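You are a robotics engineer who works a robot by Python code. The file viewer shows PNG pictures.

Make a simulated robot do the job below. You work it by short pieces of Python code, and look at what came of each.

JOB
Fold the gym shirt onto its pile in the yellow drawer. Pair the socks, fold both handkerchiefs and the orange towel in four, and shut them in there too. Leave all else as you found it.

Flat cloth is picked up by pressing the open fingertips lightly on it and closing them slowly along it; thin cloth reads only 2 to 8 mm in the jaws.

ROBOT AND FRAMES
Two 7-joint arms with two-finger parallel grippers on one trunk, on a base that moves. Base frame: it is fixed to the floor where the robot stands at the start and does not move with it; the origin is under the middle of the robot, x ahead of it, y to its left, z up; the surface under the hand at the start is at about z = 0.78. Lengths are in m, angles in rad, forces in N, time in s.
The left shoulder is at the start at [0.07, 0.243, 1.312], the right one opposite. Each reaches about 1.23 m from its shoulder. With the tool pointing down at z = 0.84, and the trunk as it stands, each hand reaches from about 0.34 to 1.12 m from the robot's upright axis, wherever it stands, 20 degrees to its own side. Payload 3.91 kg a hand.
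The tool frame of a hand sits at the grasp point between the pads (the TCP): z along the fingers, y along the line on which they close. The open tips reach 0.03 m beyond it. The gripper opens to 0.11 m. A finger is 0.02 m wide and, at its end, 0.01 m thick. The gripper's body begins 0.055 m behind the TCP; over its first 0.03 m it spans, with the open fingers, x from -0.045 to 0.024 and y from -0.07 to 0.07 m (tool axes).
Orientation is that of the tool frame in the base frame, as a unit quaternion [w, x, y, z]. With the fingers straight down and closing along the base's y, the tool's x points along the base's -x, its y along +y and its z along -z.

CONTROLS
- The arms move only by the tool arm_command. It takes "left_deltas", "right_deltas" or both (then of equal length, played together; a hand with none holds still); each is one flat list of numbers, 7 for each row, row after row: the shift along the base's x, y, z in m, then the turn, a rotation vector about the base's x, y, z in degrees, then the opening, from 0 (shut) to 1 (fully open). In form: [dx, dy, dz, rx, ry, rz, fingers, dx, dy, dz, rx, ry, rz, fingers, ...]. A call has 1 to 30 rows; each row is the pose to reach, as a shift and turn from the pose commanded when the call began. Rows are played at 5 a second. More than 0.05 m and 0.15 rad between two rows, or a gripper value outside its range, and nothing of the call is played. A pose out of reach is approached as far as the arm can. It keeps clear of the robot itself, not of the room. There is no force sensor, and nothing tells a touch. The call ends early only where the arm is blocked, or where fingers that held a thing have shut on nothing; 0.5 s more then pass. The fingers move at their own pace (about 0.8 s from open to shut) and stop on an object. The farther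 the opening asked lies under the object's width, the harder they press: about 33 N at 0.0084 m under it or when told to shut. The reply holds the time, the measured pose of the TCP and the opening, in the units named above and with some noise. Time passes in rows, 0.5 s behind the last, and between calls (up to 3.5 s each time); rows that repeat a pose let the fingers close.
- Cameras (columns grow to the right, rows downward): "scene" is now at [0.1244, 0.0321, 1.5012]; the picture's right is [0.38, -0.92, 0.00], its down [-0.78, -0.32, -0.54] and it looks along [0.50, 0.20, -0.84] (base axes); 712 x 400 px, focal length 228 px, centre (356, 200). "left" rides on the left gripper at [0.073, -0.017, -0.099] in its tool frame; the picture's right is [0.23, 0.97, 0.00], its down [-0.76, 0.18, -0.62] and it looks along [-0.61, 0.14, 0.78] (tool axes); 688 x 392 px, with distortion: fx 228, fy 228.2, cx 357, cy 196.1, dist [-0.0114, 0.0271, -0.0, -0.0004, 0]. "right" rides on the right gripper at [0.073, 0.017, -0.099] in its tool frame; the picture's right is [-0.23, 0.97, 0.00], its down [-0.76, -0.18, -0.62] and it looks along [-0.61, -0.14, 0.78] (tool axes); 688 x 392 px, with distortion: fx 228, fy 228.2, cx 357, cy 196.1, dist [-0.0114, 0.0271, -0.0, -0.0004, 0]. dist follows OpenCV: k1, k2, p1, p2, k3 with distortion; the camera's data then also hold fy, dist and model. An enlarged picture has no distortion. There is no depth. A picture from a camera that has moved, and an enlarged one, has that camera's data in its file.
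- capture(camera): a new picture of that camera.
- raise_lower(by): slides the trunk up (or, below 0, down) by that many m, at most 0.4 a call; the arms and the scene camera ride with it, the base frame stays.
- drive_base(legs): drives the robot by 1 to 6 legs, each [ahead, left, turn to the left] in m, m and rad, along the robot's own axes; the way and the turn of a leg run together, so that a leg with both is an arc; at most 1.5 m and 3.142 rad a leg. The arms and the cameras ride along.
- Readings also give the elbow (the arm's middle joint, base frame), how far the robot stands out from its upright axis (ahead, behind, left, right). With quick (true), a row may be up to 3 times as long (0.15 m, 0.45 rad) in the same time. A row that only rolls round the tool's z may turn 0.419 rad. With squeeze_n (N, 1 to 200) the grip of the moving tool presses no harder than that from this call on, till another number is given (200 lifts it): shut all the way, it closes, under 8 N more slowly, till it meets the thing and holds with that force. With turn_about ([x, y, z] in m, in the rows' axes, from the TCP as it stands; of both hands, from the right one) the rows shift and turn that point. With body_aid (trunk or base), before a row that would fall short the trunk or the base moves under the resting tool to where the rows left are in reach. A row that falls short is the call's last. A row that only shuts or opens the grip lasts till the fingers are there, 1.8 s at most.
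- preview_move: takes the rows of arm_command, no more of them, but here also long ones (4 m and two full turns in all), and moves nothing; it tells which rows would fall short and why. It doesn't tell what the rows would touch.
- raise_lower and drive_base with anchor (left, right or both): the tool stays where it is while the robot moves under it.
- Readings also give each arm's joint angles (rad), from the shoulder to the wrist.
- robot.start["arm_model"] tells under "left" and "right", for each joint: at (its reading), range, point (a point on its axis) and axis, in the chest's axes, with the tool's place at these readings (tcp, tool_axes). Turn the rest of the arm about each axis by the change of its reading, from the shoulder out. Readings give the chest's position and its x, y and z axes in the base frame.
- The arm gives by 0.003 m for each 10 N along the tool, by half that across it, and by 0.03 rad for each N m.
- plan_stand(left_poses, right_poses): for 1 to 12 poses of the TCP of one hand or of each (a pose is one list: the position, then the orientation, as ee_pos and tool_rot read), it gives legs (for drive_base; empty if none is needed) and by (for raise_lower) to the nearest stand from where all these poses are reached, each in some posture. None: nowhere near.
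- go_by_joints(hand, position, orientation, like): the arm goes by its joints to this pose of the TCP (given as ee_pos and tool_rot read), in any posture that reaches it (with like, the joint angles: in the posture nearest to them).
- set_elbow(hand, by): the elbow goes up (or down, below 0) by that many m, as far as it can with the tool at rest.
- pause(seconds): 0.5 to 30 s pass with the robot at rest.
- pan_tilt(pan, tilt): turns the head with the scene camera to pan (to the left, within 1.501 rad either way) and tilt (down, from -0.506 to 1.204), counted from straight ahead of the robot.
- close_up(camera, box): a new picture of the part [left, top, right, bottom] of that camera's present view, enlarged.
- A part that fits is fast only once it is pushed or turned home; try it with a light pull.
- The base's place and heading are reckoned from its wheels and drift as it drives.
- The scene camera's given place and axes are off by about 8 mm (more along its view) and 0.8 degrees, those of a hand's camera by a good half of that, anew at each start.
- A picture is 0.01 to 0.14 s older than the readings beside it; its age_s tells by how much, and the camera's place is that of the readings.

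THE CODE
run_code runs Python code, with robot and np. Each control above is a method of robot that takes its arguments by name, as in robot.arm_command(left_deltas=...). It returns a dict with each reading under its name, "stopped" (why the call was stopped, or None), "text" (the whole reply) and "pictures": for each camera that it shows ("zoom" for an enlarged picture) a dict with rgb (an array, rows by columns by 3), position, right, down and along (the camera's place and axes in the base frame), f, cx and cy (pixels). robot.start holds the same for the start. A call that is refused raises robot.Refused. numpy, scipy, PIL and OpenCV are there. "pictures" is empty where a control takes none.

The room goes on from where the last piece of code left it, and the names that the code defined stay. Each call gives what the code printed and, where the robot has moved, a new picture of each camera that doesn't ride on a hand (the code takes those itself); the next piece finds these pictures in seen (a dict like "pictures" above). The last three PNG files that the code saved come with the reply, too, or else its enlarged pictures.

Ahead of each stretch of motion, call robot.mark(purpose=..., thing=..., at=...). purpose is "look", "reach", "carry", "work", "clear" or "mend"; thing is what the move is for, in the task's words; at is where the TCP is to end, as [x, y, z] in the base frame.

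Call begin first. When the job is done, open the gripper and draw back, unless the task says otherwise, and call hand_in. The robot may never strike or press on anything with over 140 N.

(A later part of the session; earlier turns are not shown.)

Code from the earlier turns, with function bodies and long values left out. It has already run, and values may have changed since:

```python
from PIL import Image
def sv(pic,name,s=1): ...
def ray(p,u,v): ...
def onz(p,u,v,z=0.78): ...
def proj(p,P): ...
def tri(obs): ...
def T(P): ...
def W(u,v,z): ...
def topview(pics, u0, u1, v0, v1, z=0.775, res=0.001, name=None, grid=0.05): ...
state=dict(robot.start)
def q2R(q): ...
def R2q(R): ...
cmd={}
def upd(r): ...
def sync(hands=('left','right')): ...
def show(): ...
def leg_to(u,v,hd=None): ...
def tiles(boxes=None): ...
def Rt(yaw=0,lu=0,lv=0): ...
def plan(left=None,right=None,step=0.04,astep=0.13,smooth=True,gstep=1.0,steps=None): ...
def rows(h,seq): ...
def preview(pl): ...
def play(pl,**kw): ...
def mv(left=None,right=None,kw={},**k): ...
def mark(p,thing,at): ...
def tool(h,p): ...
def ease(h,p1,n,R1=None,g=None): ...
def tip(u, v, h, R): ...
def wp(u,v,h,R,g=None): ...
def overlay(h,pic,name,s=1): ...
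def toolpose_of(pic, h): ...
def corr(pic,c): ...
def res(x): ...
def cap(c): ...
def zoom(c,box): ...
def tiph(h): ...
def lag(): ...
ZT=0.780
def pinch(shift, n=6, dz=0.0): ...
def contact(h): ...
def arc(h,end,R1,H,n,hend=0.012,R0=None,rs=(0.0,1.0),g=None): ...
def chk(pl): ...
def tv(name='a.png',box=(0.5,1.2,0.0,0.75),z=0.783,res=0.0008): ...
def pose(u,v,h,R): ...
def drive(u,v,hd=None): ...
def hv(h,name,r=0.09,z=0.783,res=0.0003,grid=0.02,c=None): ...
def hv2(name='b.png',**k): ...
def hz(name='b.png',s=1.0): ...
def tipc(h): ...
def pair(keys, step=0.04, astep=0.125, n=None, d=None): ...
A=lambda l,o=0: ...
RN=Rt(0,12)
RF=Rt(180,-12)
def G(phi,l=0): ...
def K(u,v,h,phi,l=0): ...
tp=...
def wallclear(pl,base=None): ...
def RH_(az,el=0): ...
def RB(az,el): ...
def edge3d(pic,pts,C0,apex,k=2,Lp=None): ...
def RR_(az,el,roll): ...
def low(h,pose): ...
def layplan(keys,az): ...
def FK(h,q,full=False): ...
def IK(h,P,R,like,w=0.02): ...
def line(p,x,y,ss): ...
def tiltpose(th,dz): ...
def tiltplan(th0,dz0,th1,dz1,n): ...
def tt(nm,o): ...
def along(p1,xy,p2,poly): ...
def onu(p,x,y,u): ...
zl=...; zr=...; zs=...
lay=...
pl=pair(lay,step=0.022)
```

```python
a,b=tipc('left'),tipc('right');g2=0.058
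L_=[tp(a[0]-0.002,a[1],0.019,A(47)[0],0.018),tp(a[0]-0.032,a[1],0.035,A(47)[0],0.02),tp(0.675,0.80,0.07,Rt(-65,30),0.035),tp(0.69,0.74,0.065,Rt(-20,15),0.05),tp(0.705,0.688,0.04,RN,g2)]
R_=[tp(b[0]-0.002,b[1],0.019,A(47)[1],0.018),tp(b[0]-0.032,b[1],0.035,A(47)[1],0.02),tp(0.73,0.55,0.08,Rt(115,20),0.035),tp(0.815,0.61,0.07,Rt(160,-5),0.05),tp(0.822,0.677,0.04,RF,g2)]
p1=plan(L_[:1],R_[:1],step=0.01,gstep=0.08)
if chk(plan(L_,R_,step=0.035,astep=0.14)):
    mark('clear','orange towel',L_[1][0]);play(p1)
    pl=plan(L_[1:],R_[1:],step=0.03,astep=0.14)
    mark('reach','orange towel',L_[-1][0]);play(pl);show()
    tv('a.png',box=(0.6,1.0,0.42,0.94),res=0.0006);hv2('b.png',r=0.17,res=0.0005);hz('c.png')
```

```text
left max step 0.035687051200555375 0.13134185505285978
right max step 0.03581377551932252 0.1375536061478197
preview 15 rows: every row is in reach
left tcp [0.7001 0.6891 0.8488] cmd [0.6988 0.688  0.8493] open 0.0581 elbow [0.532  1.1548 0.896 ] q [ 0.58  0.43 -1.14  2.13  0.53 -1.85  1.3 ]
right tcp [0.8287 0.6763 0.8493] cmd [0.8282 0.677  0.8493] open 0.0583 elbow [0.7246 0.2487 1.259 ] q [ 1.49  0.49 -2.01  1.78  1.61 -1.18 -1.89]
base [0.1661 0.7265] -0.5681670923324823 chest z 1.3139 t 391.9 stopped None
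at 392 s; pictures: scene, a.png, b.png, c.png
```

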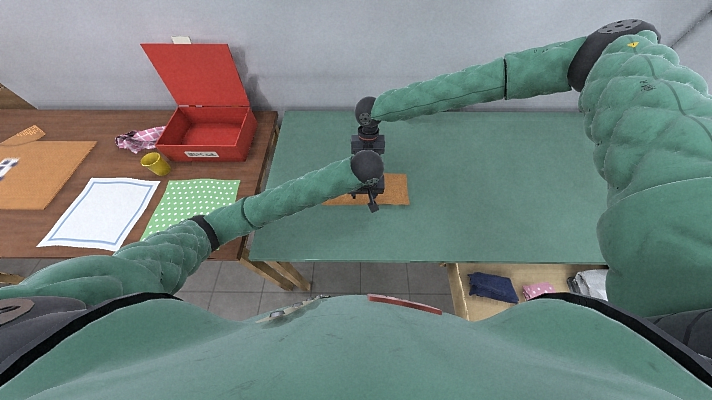

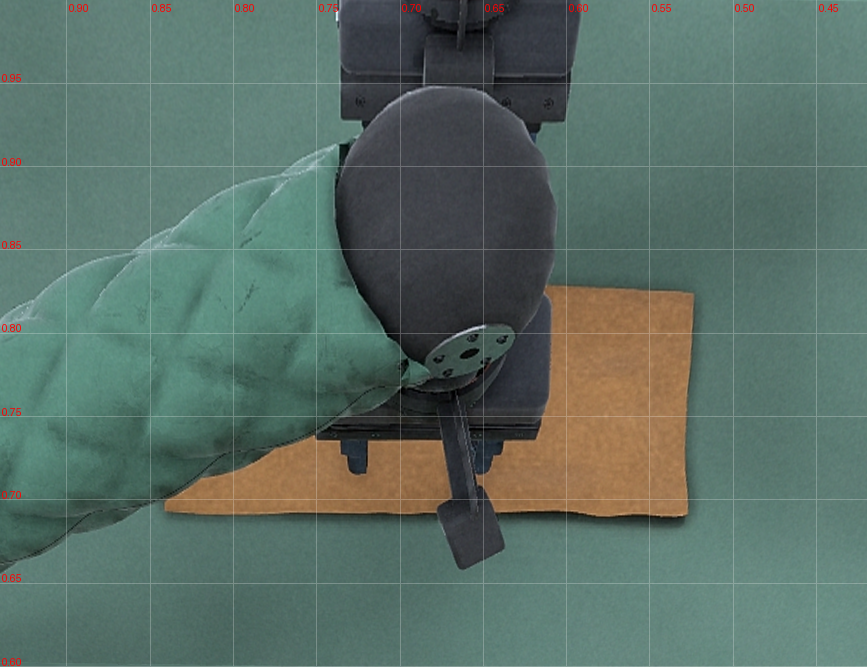

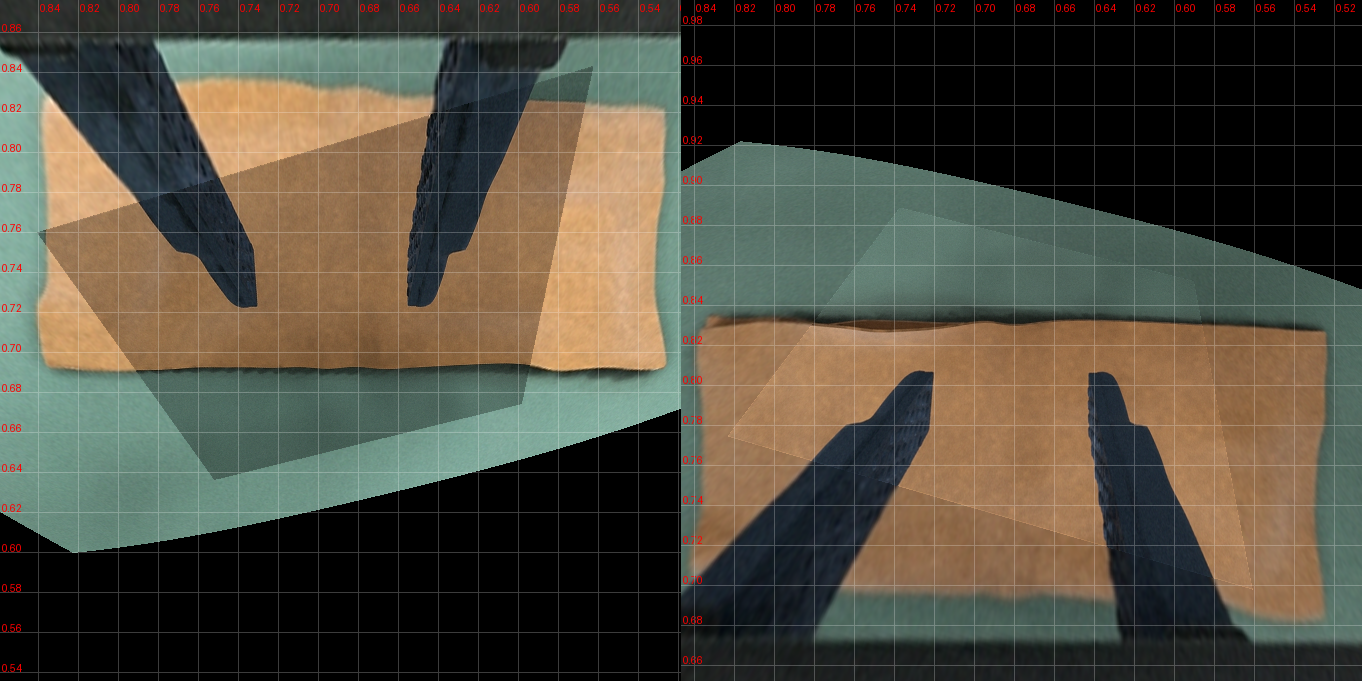

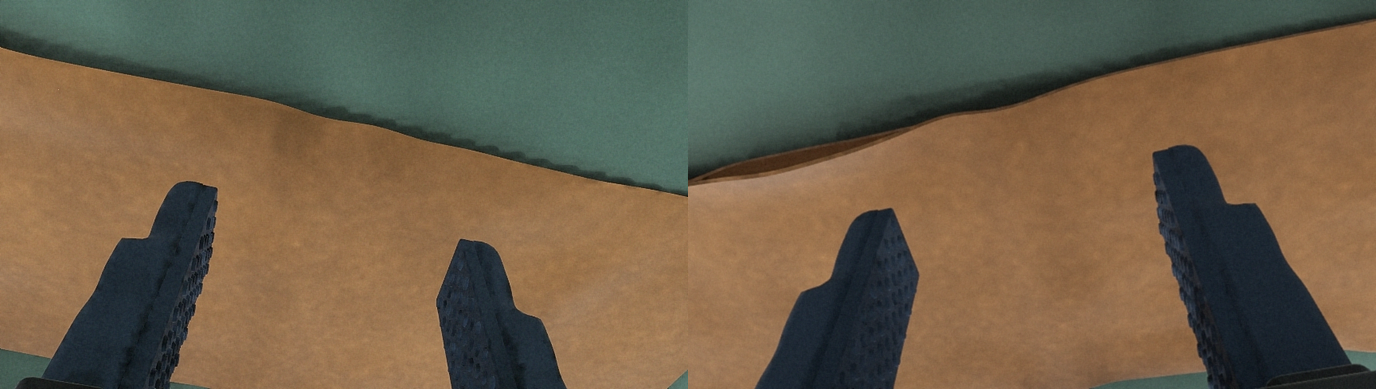

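```python
pl={'left':ease('left',wp(0.700,0.6815,0.0,RN)[0],5),'right':ease('right',wp(0.817,0.6825,-0.0007,RF)[0],5)}
if chk(pl):
    play(pl);lag();print(T(state['left_elbow']))
    pinch({'left':(0,0),'right':(0,0)},n=9);lag();hz('b.png');hv2('a.png',r=0.17,res=0.0005)
    Image.fromarray(zoom('right',[320,110,400,170])['rgb']).save('c.png')
```

```text
left max step 0.011980560924347275 0.0
right max step 0.01289128623133139 0.0
preview 5 rows: every row is in reach
left tip z 0.7819 lag [0.9317 1.6175 1.9765] open 0.0581
right tip z 0.7822 lag [ 2.289  -0.7245  2.8765] open 0.0584
[0.5232 1.1521 0.888 ]
left tip z 0.7820 lag [0.9711 0.9479 1.9765] open 0.0063
right tip z 0.7822 lag [ 1.5405 -0.9477  2.8765] open 0.0078
at 402 s; pictures: scene, b.png, a.png, c.png
```

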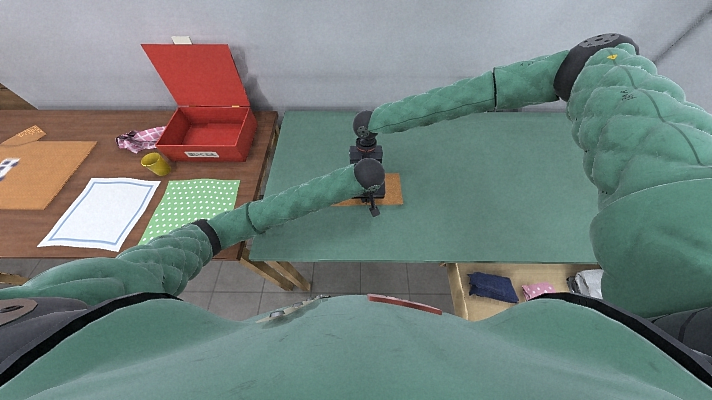

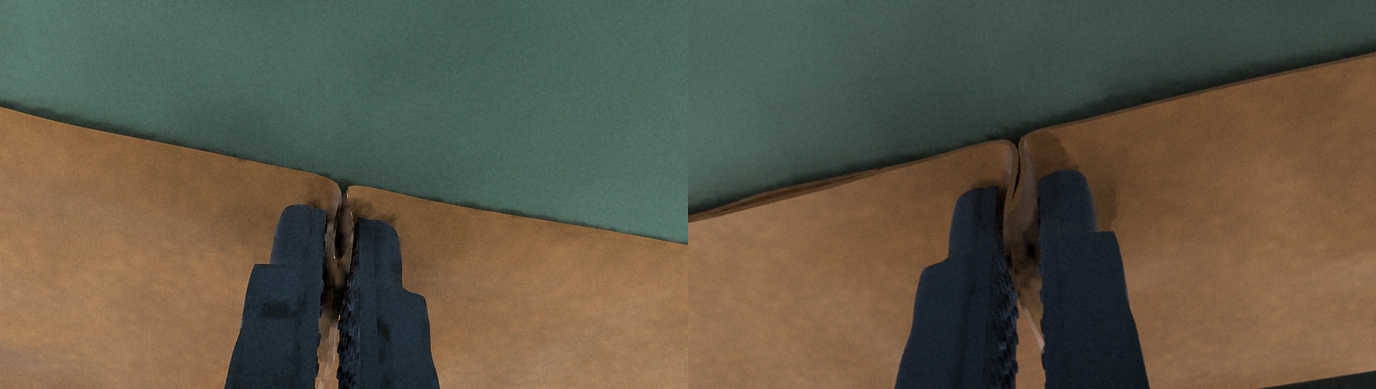

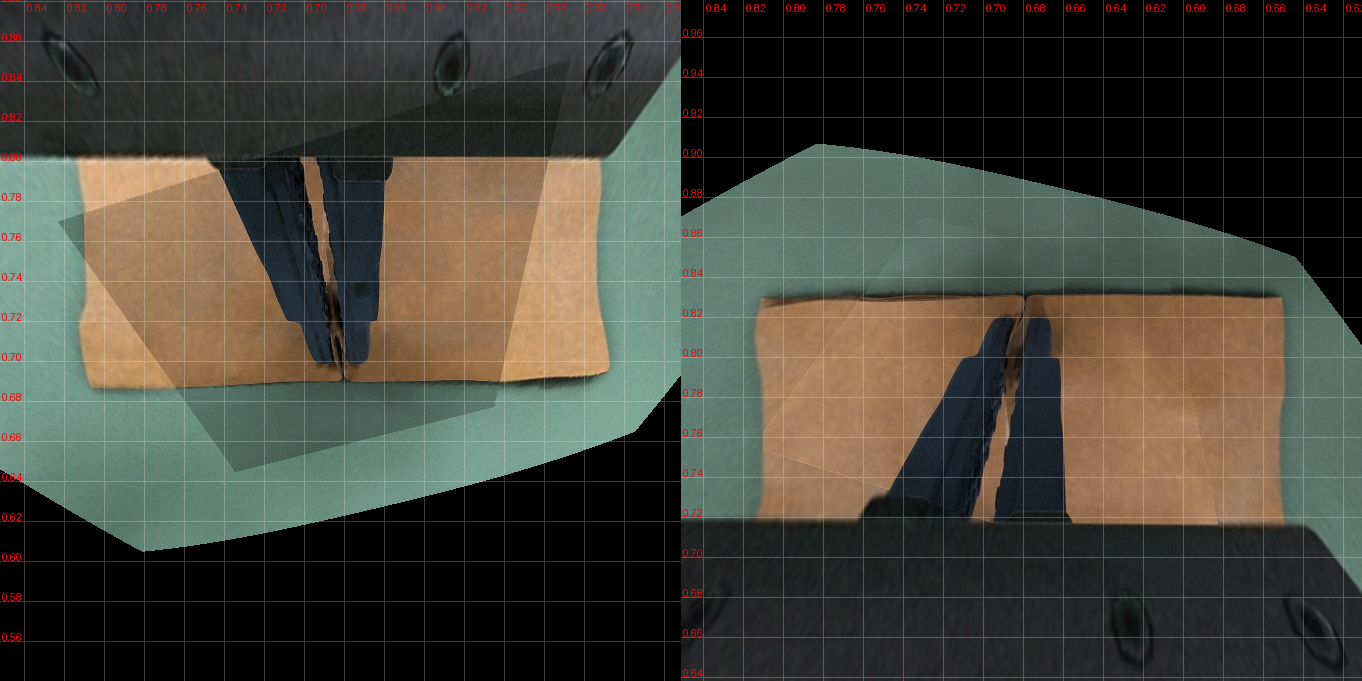

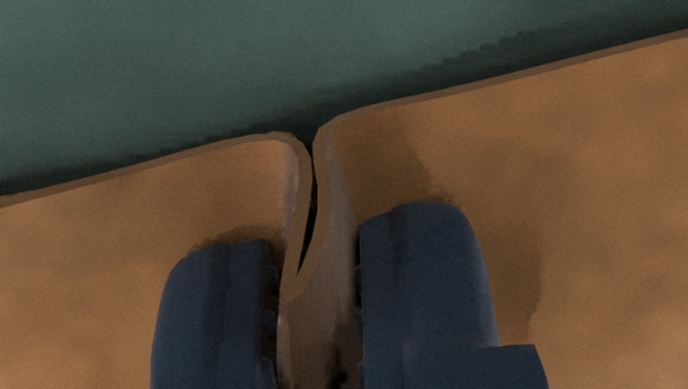

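```python
c0=(tipc('left')+tipc('right'))/2;print(c0,tipc('left'),tipc('right'))
pl=pair([K(c0[0],c0[1],0.08,0),K(c0[0],c0[1],0.15,-4),K(0.72,0.68,0.172,-45),K(0.65,0.68,0.172,-90)],step=0.03,astep=0.11)
if chk(pl):
    mark('work','orange towel',(0.65,0.68,ZT+0.20));play(pl);lag();show()
    zl=zoom('left',[235,25,475,195]);zr=zoom('right',[240,25,480,195]);zs=zoom('scene',[300,150,440,229])
    Image.fromarray(np.hstack([zl['rgb'],zr['rgb']])).save('b.png');Image.fromarray(zs['rgb']).save('a.png')
```

```text
[0.7585 0.682  0.0017] [0.7098 0.6815 0.0021] [0.8072 0.6825 0.0014]
left max step 0.03474473325371242 0.10686435395646125
right max step 0.03474473325371242 0.10686435395646125
preview 21 rows: every row is in reach
left tip z 0.9496 lag [ 1.1142  0.8405 -0.3444] open 0.0038
right tip z 0.9495 lag [ 1.0064 -0.9318 -0.4444] open 0.0041
left tcp [0.6511 0.7358 0.981 ] cmd [0.65   0.735  0.9813] open 0.0038 elbow [0.6357 1.2725 1.103 ] q [ 1.06  0.68 -1.4   2.35  1.17 -1.52  0.05]
right tcp [0.651  0.6241 0.9809] cmd [0.65   0.625  0.9813] open 0.0041 elbow [0.6312 0.107  1.316 ] q [ 1.62  0.81 -1.99  2.4   1.28 -1.08  0.05]
base [0.1661 0.7265] -0.5681670923324823 chest z 1.3144 t 406.9 stopped None
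at 408 s; pictures: scene, b.png, a.png
```

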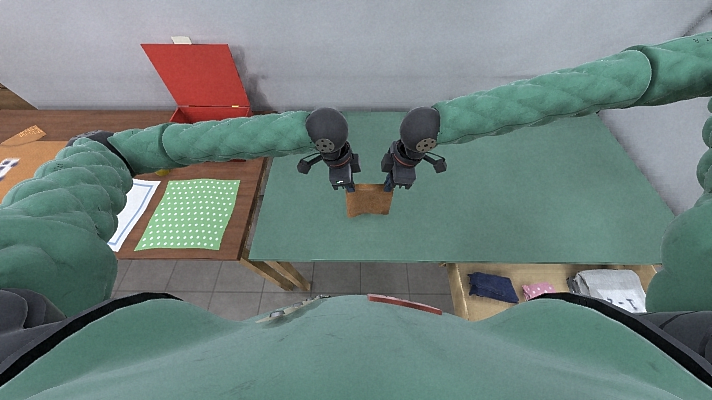

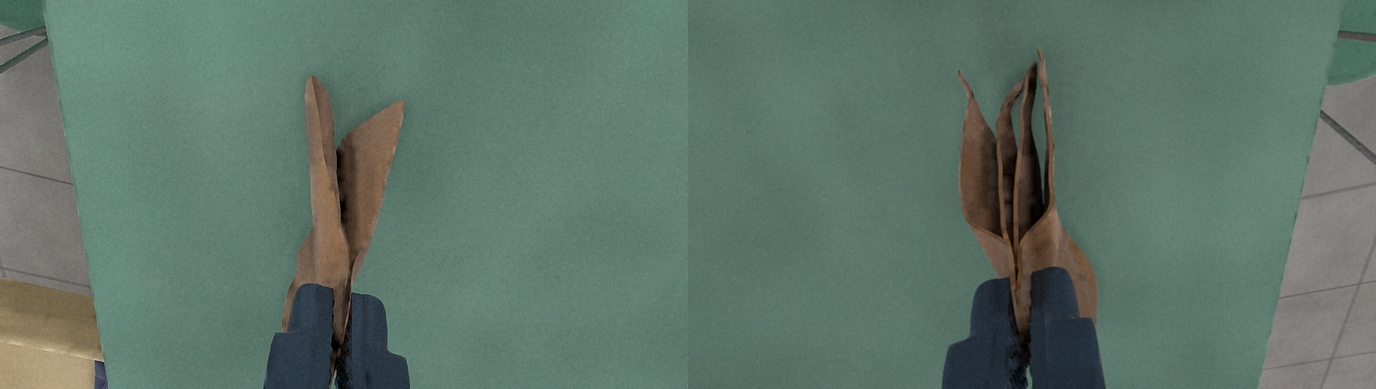

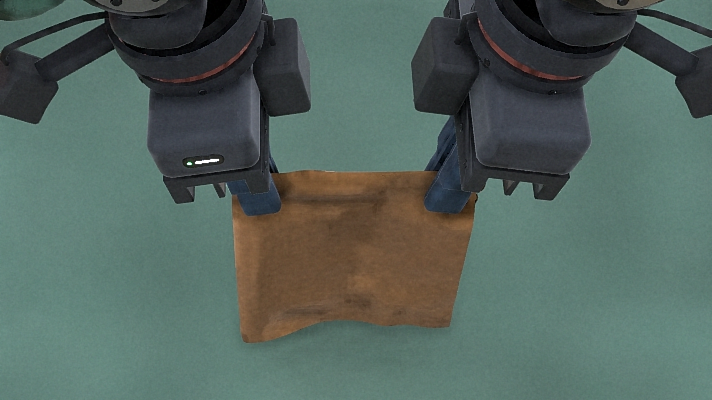

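```python
mark('carry','orange towel',(0.34,0.27,ZT+0.20));drive(-0.14,0.315);show()
tv('a.png',box=(0.08,0.56,-0.34,0.46),z=0.62,res=0.0007)
tv('b.png',box=(0.08,0.56,-0.34,0.46),z=0.745,res=0.0007)
Image.fromarray(np.hstack([cap('left')['rgb'],cap('right')['rgb']])).save('c.png')
```

```text
left tcp [0.3401 0.3248 0.9808] cmd [0.3401 0.3248 0.9808] open 0.0038 elbow [0.3243 0.8608 1.103 ] q [ 1.06  0.68 -1.4   2.35  1.17 -1.52  0.05]
right tcp [0.3394 0.2132 0.9812] cmd [0.3394 0.2132 0.9812] open 0.0041 elbow [ 0.3189 -0.3042  1.316 ] q [ 1.62  0.81 -1.99  2.4   1.28 -1.08  0.05]
base [-0.1419  0.3095] -0.6254628718455647 chest z 1.3144 t 411.1 stopped None
at 412 s; pictures: scene, a.png, b.png, c.png
```

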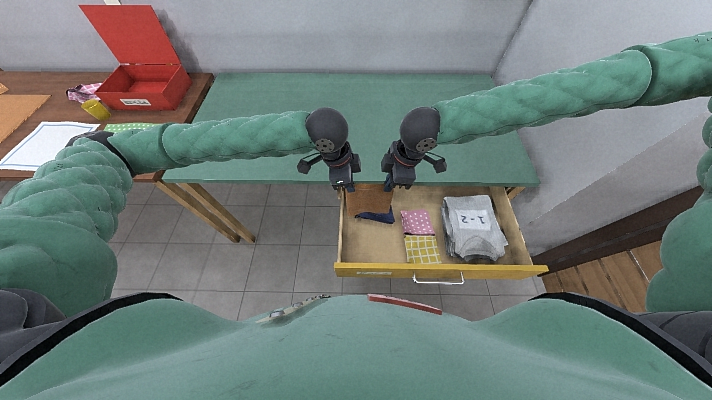

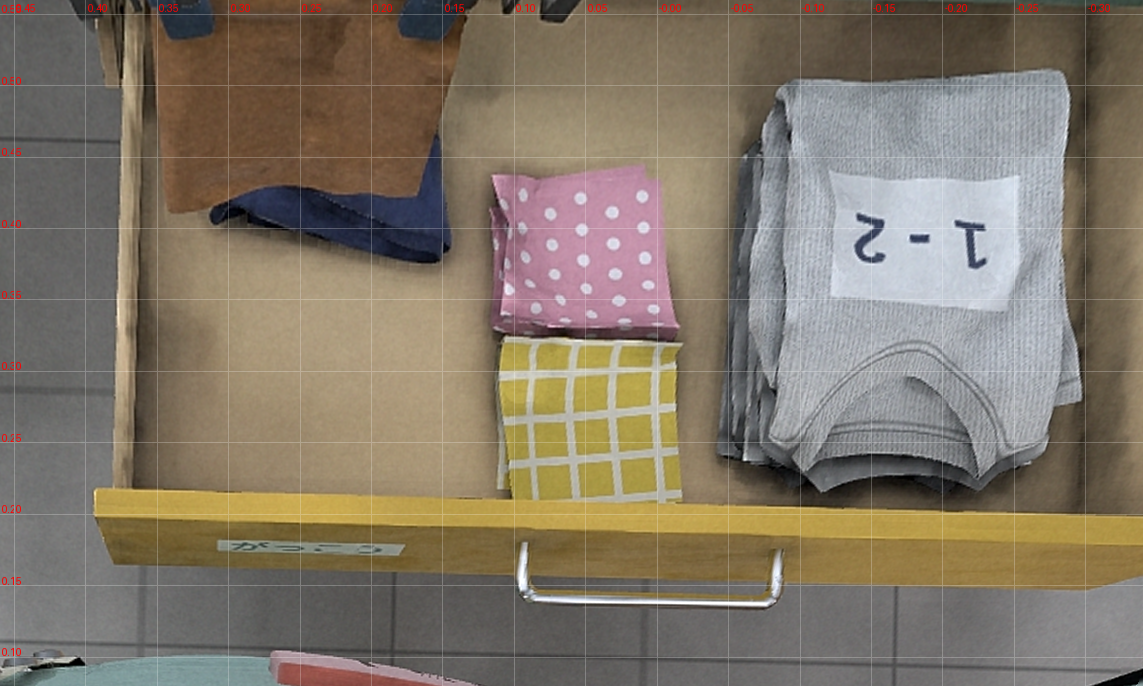

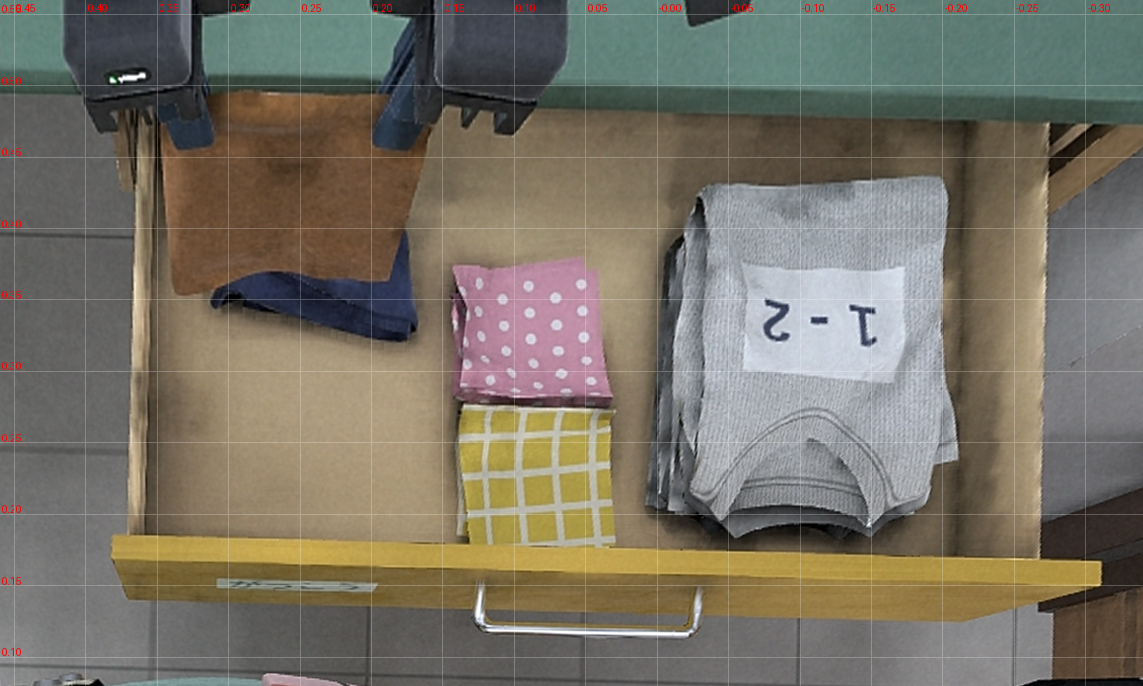

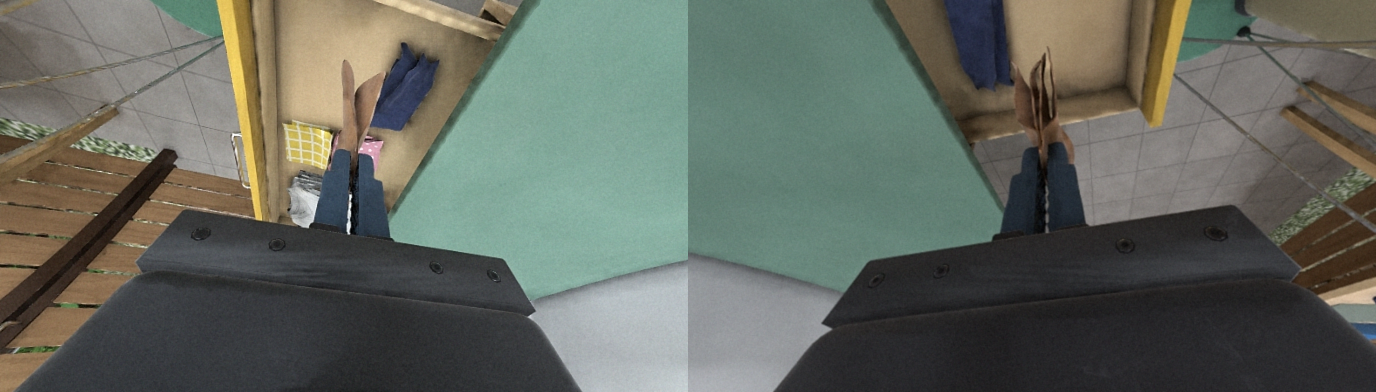

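```python
pL=cap('left');pR=cap('right');zl=zoom('left',[200,0,520,182]);zr=zoom('right',[200,0,520,182])
topview([pL,zl],0.12,0.52,0.0,0.45,z=0.619,res=0.0007,name='_l.png',grid=0.02);topview([pR,zr],0.12,0.52,0.0,0.45,z=0.619,res=0.0007,name='_r.png',grid=0.02)
Image.fromarray(np.hstack([np.array(Image.open('_l.png')),np.array(Image.open('_r.png'))])).save('a.png')
import os;os.remove('_l.png');os.remove('_r.png')
Image.fromarray(np.hstack([zl['rgb'],zr['rgb']])).save('b.png');zs=zoom('scene',[320,170,440,238]);Image.fromarray(zs['rgb']).save('c.png')
```

```text
at 412 s; pictures: a.png, b.png, c.png
```

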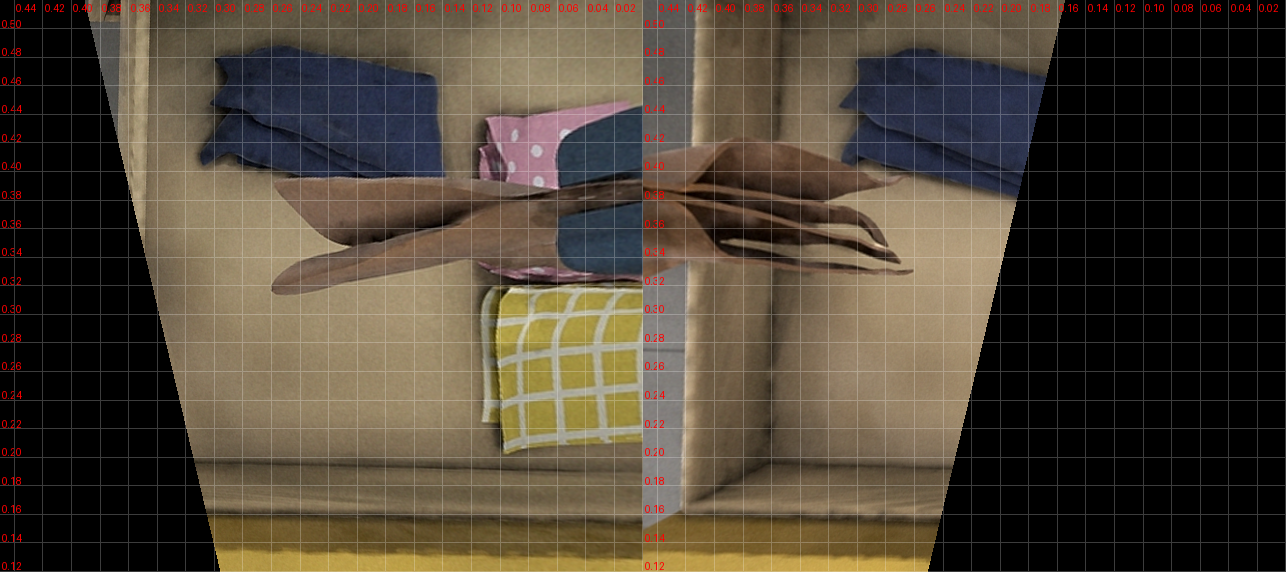

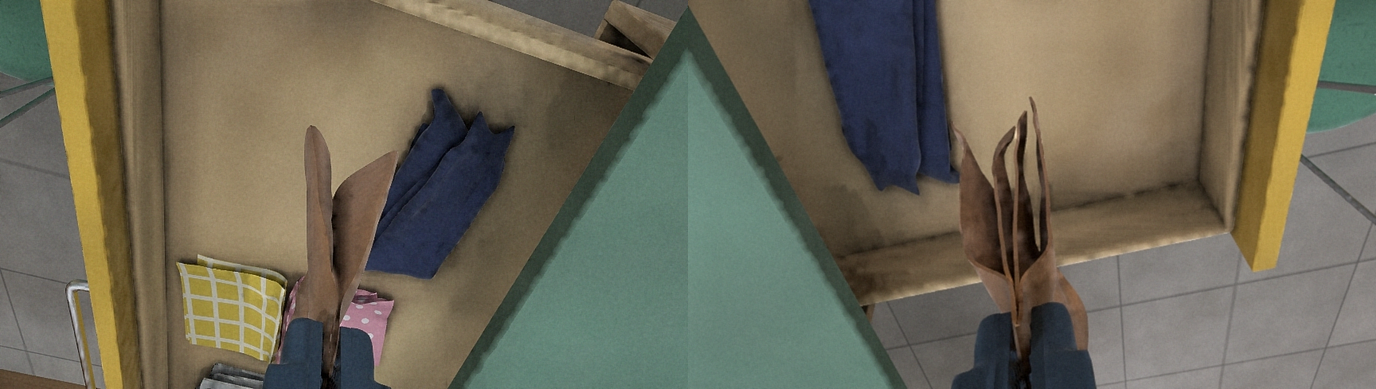

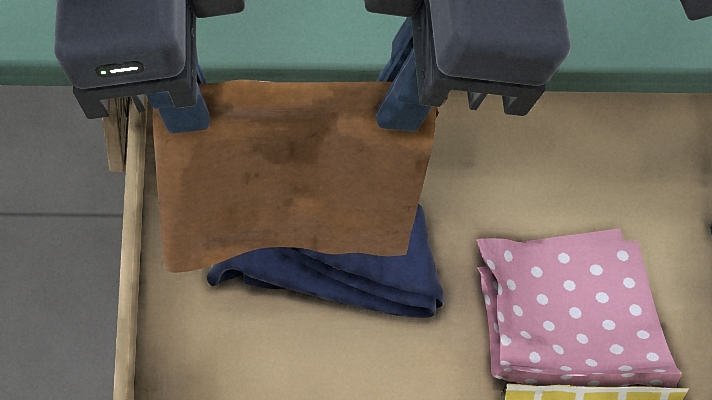

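```python
print(tipc('left'),tipc('right'))
tt('left near',[(zs,168,271),(zl,312,125)]);tt('right near',[(zs,407,254),(zr,1031-688,97)])
def Kd(u,v,h,l,sl=3,sr=16,phi=-91.5): return (u,v,h,phi,G(phi,l)*Rt(0,sl),G(phi,l)*Rt(180,-sr))
def clear(pl):
    o=[]
    for (pL_,RL_,_),(pR_,RR2,_) in zip(pl['left'],pl['right']):
        cam=T(pL_+RL_.apply([0.073,-0.017,-0.099]));e=1
        for p,R in((pL_,RL_),(pR_,RR2)):
            for q,r_ in [((0,0,-0.19),0.05),((0,0,-0.14),0.042)]+[((x,y,z),0) for x in(-0.045,0.024) for y in(-0.07,0.07) for z in(-0.055,-0.085,-0.105)]:
                P=T(p+R.apply(q));e=min(e,np.hypot(max(0,0.483-P[0]),max(0,P[2]-0.78,0.75-P[2]))-r_,np.hypot(max(0,P[0]-0.197,0.15-P[0]),max(0,P[2]-0.757))-r_)
        o.append((round(np.hypot(max(0,0.358-cam[1]-0.02),max(0,cam[2]-0.022-0.745)),3),round(e,3)))
    return [tuple(map(float,x)) for x in o]
down=[Kd(0.30,0.235,0.11,-3,8,14),Kd(0.245,0.20,0.03,-9,4,16),Kd(0.226,0.197,-0.018,-13)]
lay=[Kd(0.235,0.197,-0.032,-16),Kd(0.26,0.196,-0.05,-20),Kd(0.30,0.195,-0.095,-24),Kd(0.339,0.194,-0.143,-27)]
pa=pair(down+lay,step=0.03,d=0.0495);print(clear(pa));print(wallclear(pa));ok=chk(pa)
pl=pair(down,step=0.032,d=0.0495)
if ok and chk(pl):
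    mark('carry','orange towel',(0.35,0.194,0.665));play(pl);show()
    zl=zoom('left',[200,0,520,182]);zr=zoom('right',[200,0,520,182]);zs=zoom('scene',[325,195,475,280])
    Image.fromarray(np.hstack([zl['rgb'],zr['rgb']])).save('b.png');Image.fromarray(zs['rgb']).save('a.png')
```

```text
[0.34   0.3184 0.1715] [0.3395 0.2195 0.1719]
left near [0.3207 0.3332 0.0354] [0.001 0.001]
right near [0.3267 0.1991 0.0391] [0.0002 0.0002]
[(0.289, 0.254), (0.275, 0.241), (0.256, 0.225), (0.236, 0.211), (0.217, 0.189), (0.197, 0.168), (0.176, 0.146), (0.151, 0.123), (0.125, 0.098), (0.101, 0.079), (0.083, 0.069), (0.062, 0.065), (0.039, 0.061), (0.02, 0.04), (0.014, 0.027), (0.014, 0.018)]
[0.076 0.08  0.09  0.103 0.12  0.139 0.156 0.166 0.172 0.165 0.155 0.15  0.147 0.144 0.144 0.144]
left max step 0.030458875841845163 0.07498037426621226
right max step 0.030390878045596398 0.07500545205363159
preview 16 rows: every row is in reach
left max step 0.029260093101424498 0.037810531843876206
right max step 0.02925487276039779 0.03599631166720959
preview 10 rows: every row is in reach
left tcp [0.2332 0.2472 0.7913] cmd [0.2341 0.2481 0.7912] open 0.0038 elbow [0.3085 0.7578 0.982 ] q [ 0.85  0.46 -1.63  2.15  1.04 -1.52  0.11]
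right tcp [0.2295 0.1387 0.7904] cmd [0.231  0.1393 0.7901] open 0.0041 elbow [ 0.2479 -0.3532  1.205 ] q [ 1.32  0.94 -2.19  2.32  1.1  -0.86 -0.06]
base [-0.1417  0.3098] -0.5108713128194 chest z 1.3146 t 414.9 stopped None
at 416 s; pictures: scene, b.png, a.png
```

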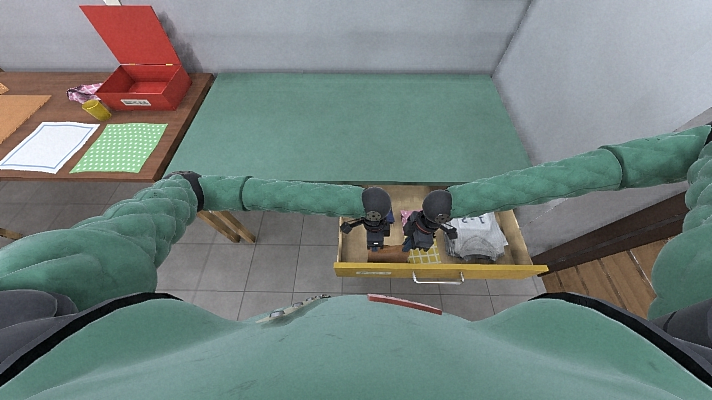

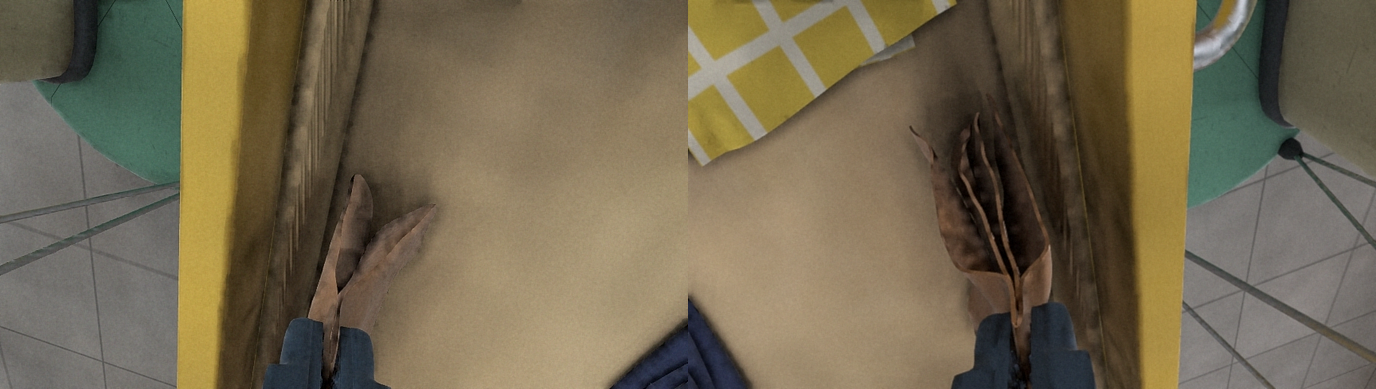

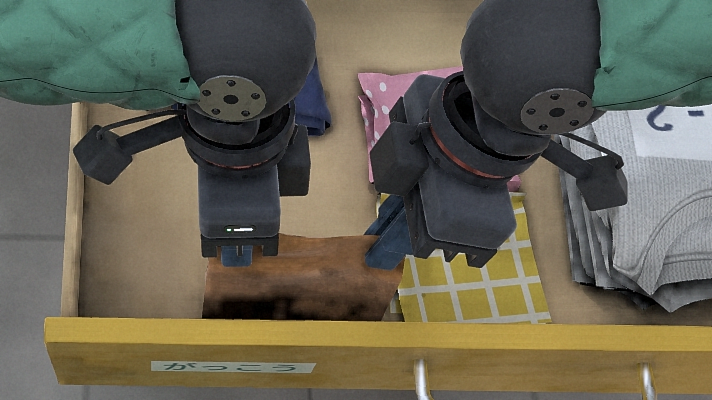

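```python
cam=T(cmd['left'][0]+cmd['left'][1].apply([0.073,-0.017,-0.099]));print(cam)
for xy,z in(((73,149),cam[2]+0.02),((78,170),cam[2]),((108,185),cam[2]),((133,160),cam[2]),((100,126),cam[2]+0.03),((82,200),0.74),((78,300),0.74),((86,120),0.74),((67,200),0.74)):
    o,d=ray(zs,*xy);print(xy,np.round(T(o+d*(z-o[2])/d[2]),4))
```

```text
[0.2409 0.3266 0.8872]
(73, 149) [0.2426 0.3523 0.9072]
(78, 170) [0.2373 0.3505 0.8872]
(108, 185) [0.2274 0.3322 0.8872]
(133, 160) [0.2434 0.317  0.8872]
(100, 126) [0.2528 0.3359 0.9172]
(82, 200) [0.2732 0.3575 0.74  ]
(78, 300) [0.1985 0.3589 0.74  ]
(86, 120) [0.3384 0.3556 0.74  ]
(67, 200) [0.2734 0.3686 0.74  ]
at 416 s; pictures: none, as the robot has not moved
```

```python
lay=[Kd(0.238,0.196,-0.030,-16,2,16),Kd(0.262,0.195,-0.048,-20,1,17),Kd(0.30,0.193,-0.093,-24,0,18),Kd(0.338,0.192,-0.143,-27,0,18)]
pl=pair(lay,step=0.018,d=0.0497);print(clear(pl))
if chk(pl):
    mark('carry','orange towel',T(pl['left'][-1][0]+pl['right'][-1][0])/2);play(pl);show();lag()
    zl=zoom('left',[180,20,520,214]);zr=zoom('right',[200,20,540,214]);zs=zoom('scene',[325,185,475,270])
    Image.fromarray(np.hstack([zl['rgb'][:388],zr['rgb'][:388]])).save('b.png');Image.fromarray(zs['rgb']).save('a.png')
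```

```text
[(0.117, 0.091), (0.109, 0.084), (0.099, 0.076), (0.089, 0.071), (0.077, 0.067), (0.065, 0.066), (0.053, 0.066), (0.041, 0.054), (0.031, 0.043), (0.024, 0.032), (0.023, 0.026), (0.023, 0.019)]
left max step 0.01772600267585045 0.03941912545088564
right max step 0.01770611219854842 0.039419125450885745
preview 12 rows: every row is in reach
left tcp [0.352  0.2411 0.6637] cmd [0.3529 0.2417 0.6637] open 0.0038 elbow [0.3144 0.7106 0.964 ] q [ 0.83  0.37 -1.6   1.65  1.31 -1.46 -0.29]
right tcp [0.3483 0.1326 0.6629] cmd [0.3494 0.133  0.6625] open 0.0041 elbow [ 0.3    -0.2874  1.149 ] q [ 1.21  0.76 -2.13  1.82  1.72 -0.82 -0.62]
base [-0.1417  0.3098] -0.5108713128194 chest z 1.3141 t 418.6 stopped None
left tip z 0.6346 lag [-0.961  -0.5342 -0.0302] open 0.0038
right tip z 0.6324 lag [-1.1292 -0.4388  0.3679] open 0.0041
at 419 s; pictures: scene, b.png, a.png
```

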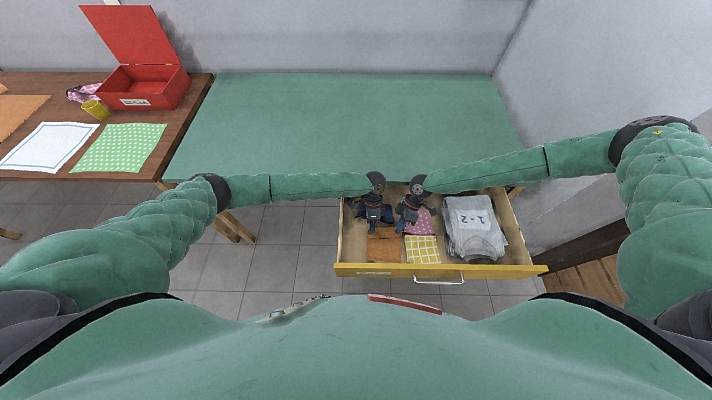

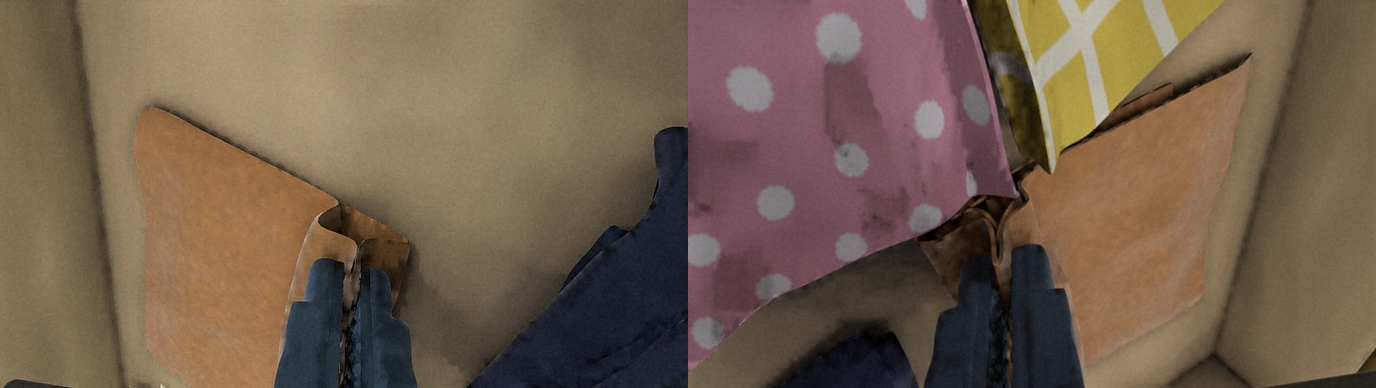

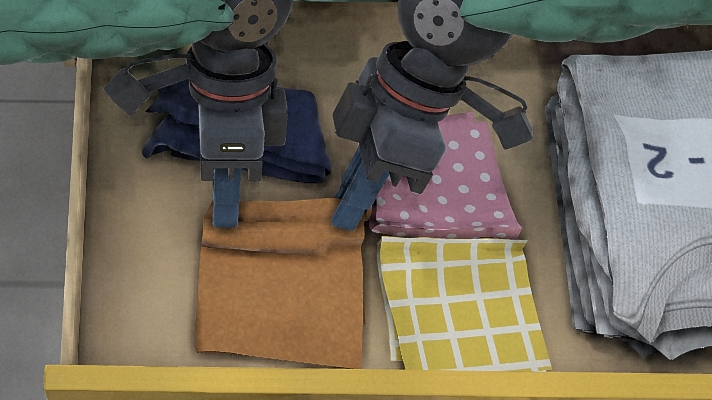

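```python
zl=zoom('left',[300,100,420,180]);zr=zoom('right',[290,40,490,180])
for z_,n in((zl,'a.png'),(zr,'b.png')):
    im=Image.fromarray(z_['rgb']);im.resize((im.width*2,im.height*2),Image.BICUBIC).save(n)
pL=cap('left');pR=cap('right')
topview([pL,zoom('left',[220,50,440,200])],0.18,0.44,0.08,0.32,z=0.622,res=0.0004,name='_l.png',grid=0.02);topview([pR,zr],0.18,0.44,0.08,0.32,z=0.622,res=0.0004,name='_r.png',grid=0.02)
Image.fromarray(np.hstack([np.array(Image.open('_l.png')),np.array(Image.open('_r.png'))])).save('c.png');os.remove('_l.png');os.remove('_r.png')
```

```text
at 419 s; pictures: a.png, b.png, c.png
```

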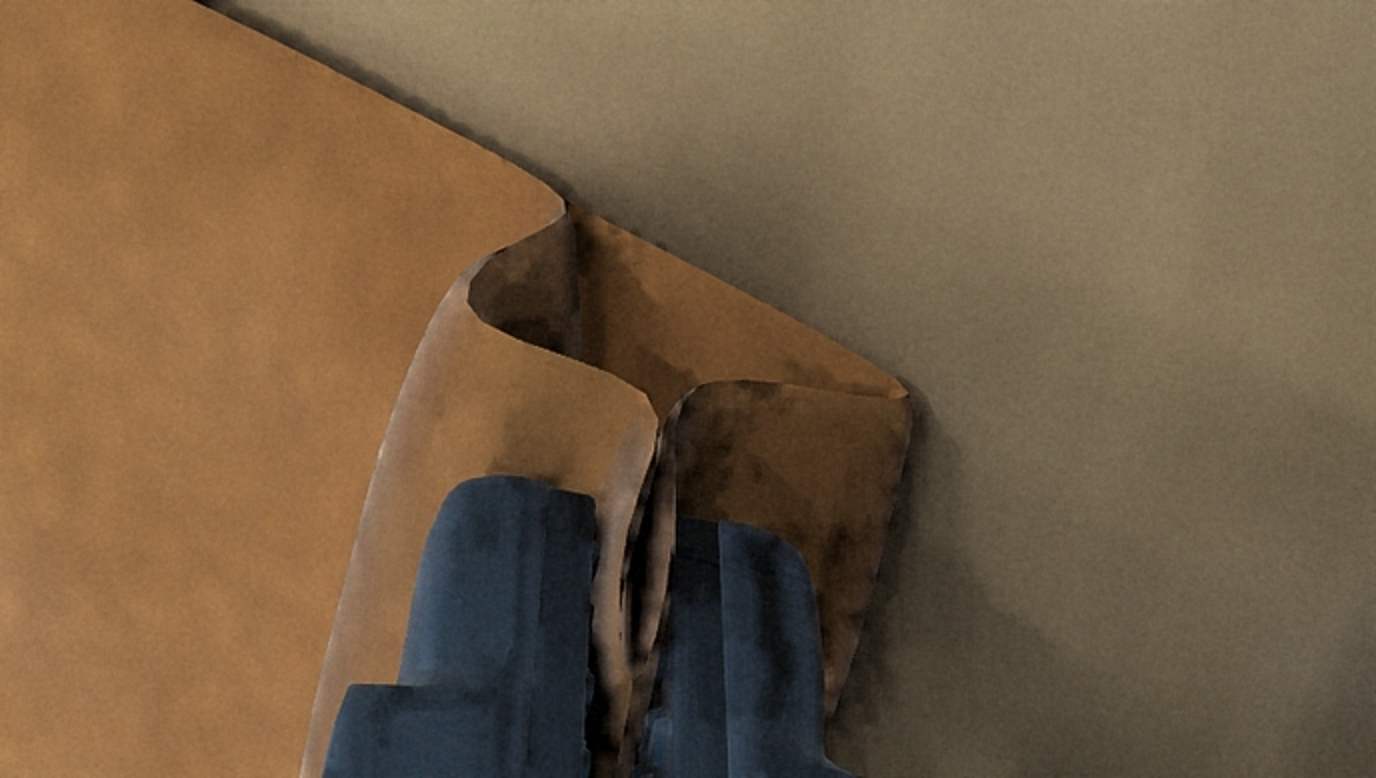

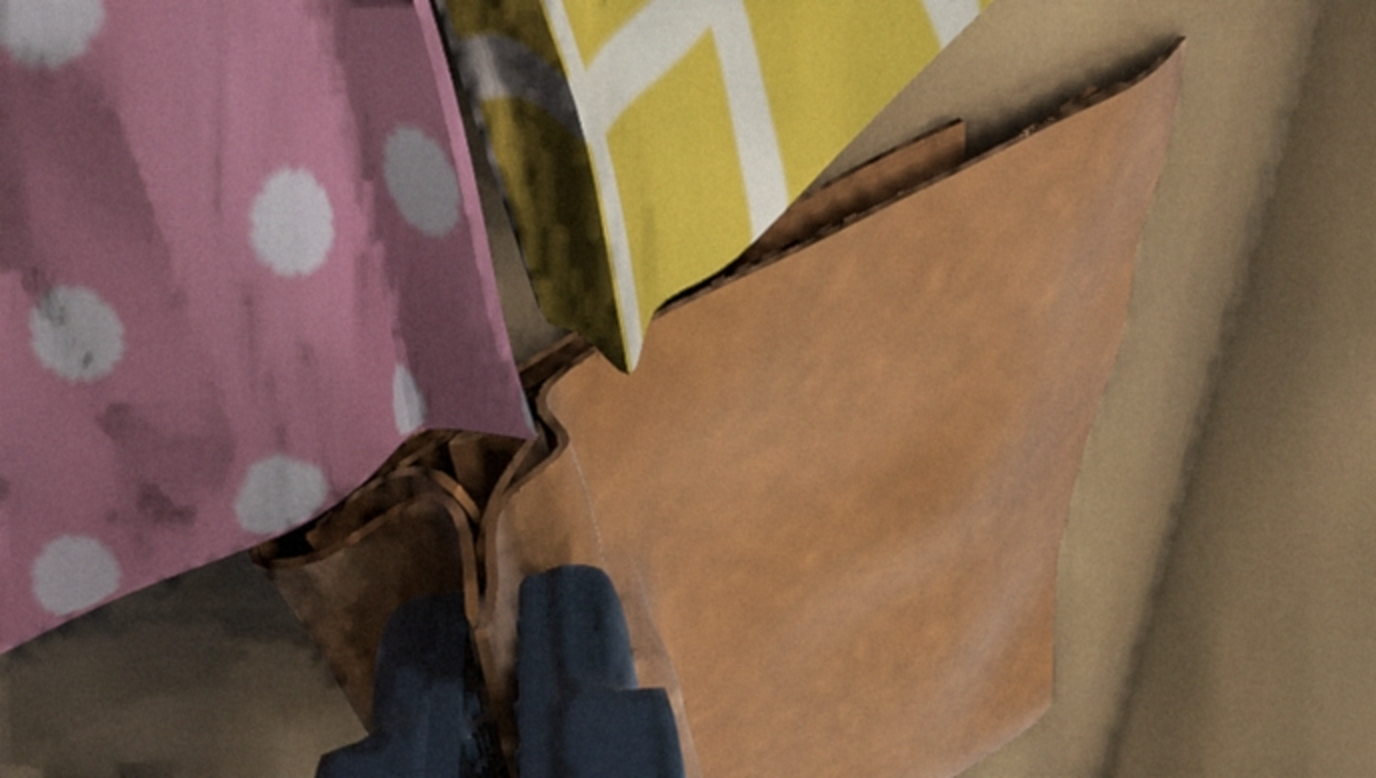

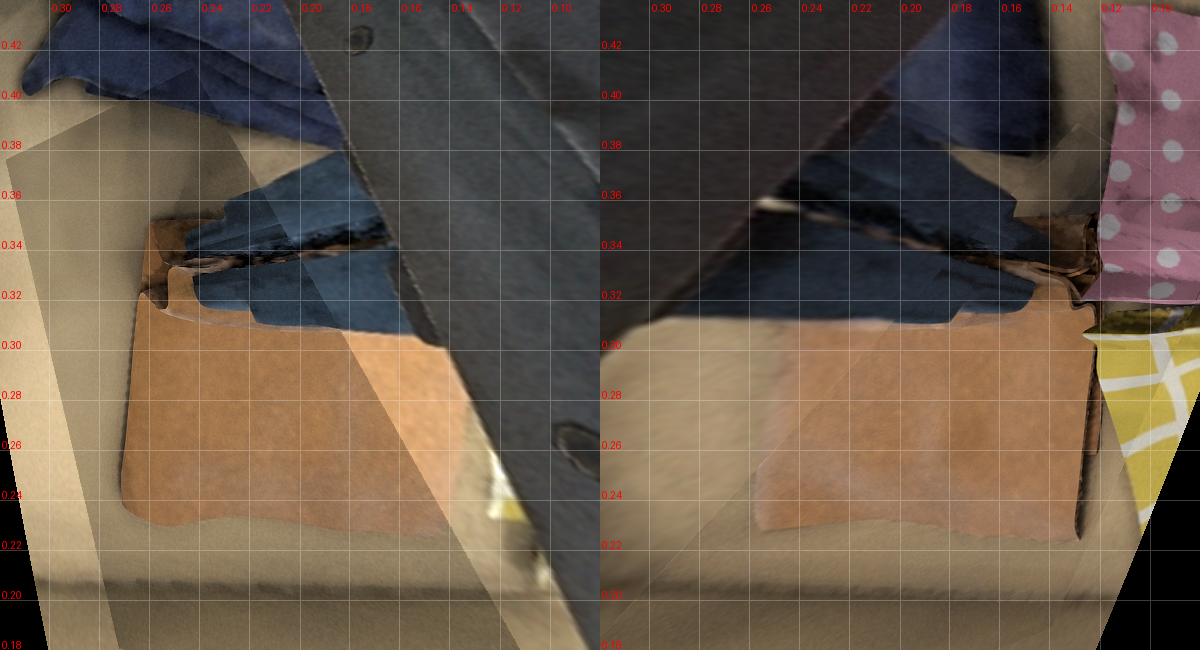

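```python
def clear2(pl):
    o=[]
    for (pL_,RL_,_),(pR_,RR2,_) in zip(pl['left'],pl['right']):
        cam=T(pL_+RL_.apply([0.073,-0.017,-0.099]));e=1
        for p,R in((pL_,RL_),(pR_,RR2)):
            for q,r_ in [((0,0,-0.19),0.05),((0,0,-0.14),0.042)]+[((x,y,z),0) for x in(-0.045,0.024) for y in(-0.07,0.07) for z in(-0.055,-0.085,-0.115)]:
                P=T(p+R.apply(q));e=min(e,np.hypot(max(0,0.487-P[0]),max(0,P[2]-0.78,0.75-P[2]))-r_)
        o.append((round(np.hypot(max(0,0.354-cam[1]-0.026),max(0,cam[2]-0.022-0.745)),3),round(e,3)))
    return [tuple(map(float,x)) for x in o]
pl=pair([Kd(0.355,0.193,-0.139,-17,0,17),Kd(0.377,0.195,-0.135,-7,0,16)],step=0.012,astep=0.08);print(clear2(pl))
if chk(pl):
    mark('work','orange towel',T(pl['left'][-1][0]+pl['right'][-1][0])/2);play(pl);lag()
    zl=zoom('left',[180,20,520,214]);zr=zoom('right',[200,20,540,214]);zs=zoom('scene',[325,185,475,270])
    Image.fromarray(np.hstack([zl['rgb'][:388],zr['rgb'][:388]])).save('b.png');Image.fromarray(zs['rgb']).save('a.png')
```

```text
[(0.013, 0.02), (0.013, 0.02), (0.012, 0.021), (0.012, 0.021), (0.012, 0.021), (0.013, 0.021), (0.013, 0.021)]
left max step 0.006635718297656607 0.06712804815362808
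right max step 0.006756061826997636 0.06728692776641468
preview 7 rows: every row is in reach
left tip z 0.6444 lag [-0.2564 -0.3967  0.0236] open 0.0038
right tip z 0.6421 lag [-0.8721 -0.3569  0.4507] open 0.0041
at 420 s; pictures: scene, b.png, a.png
```

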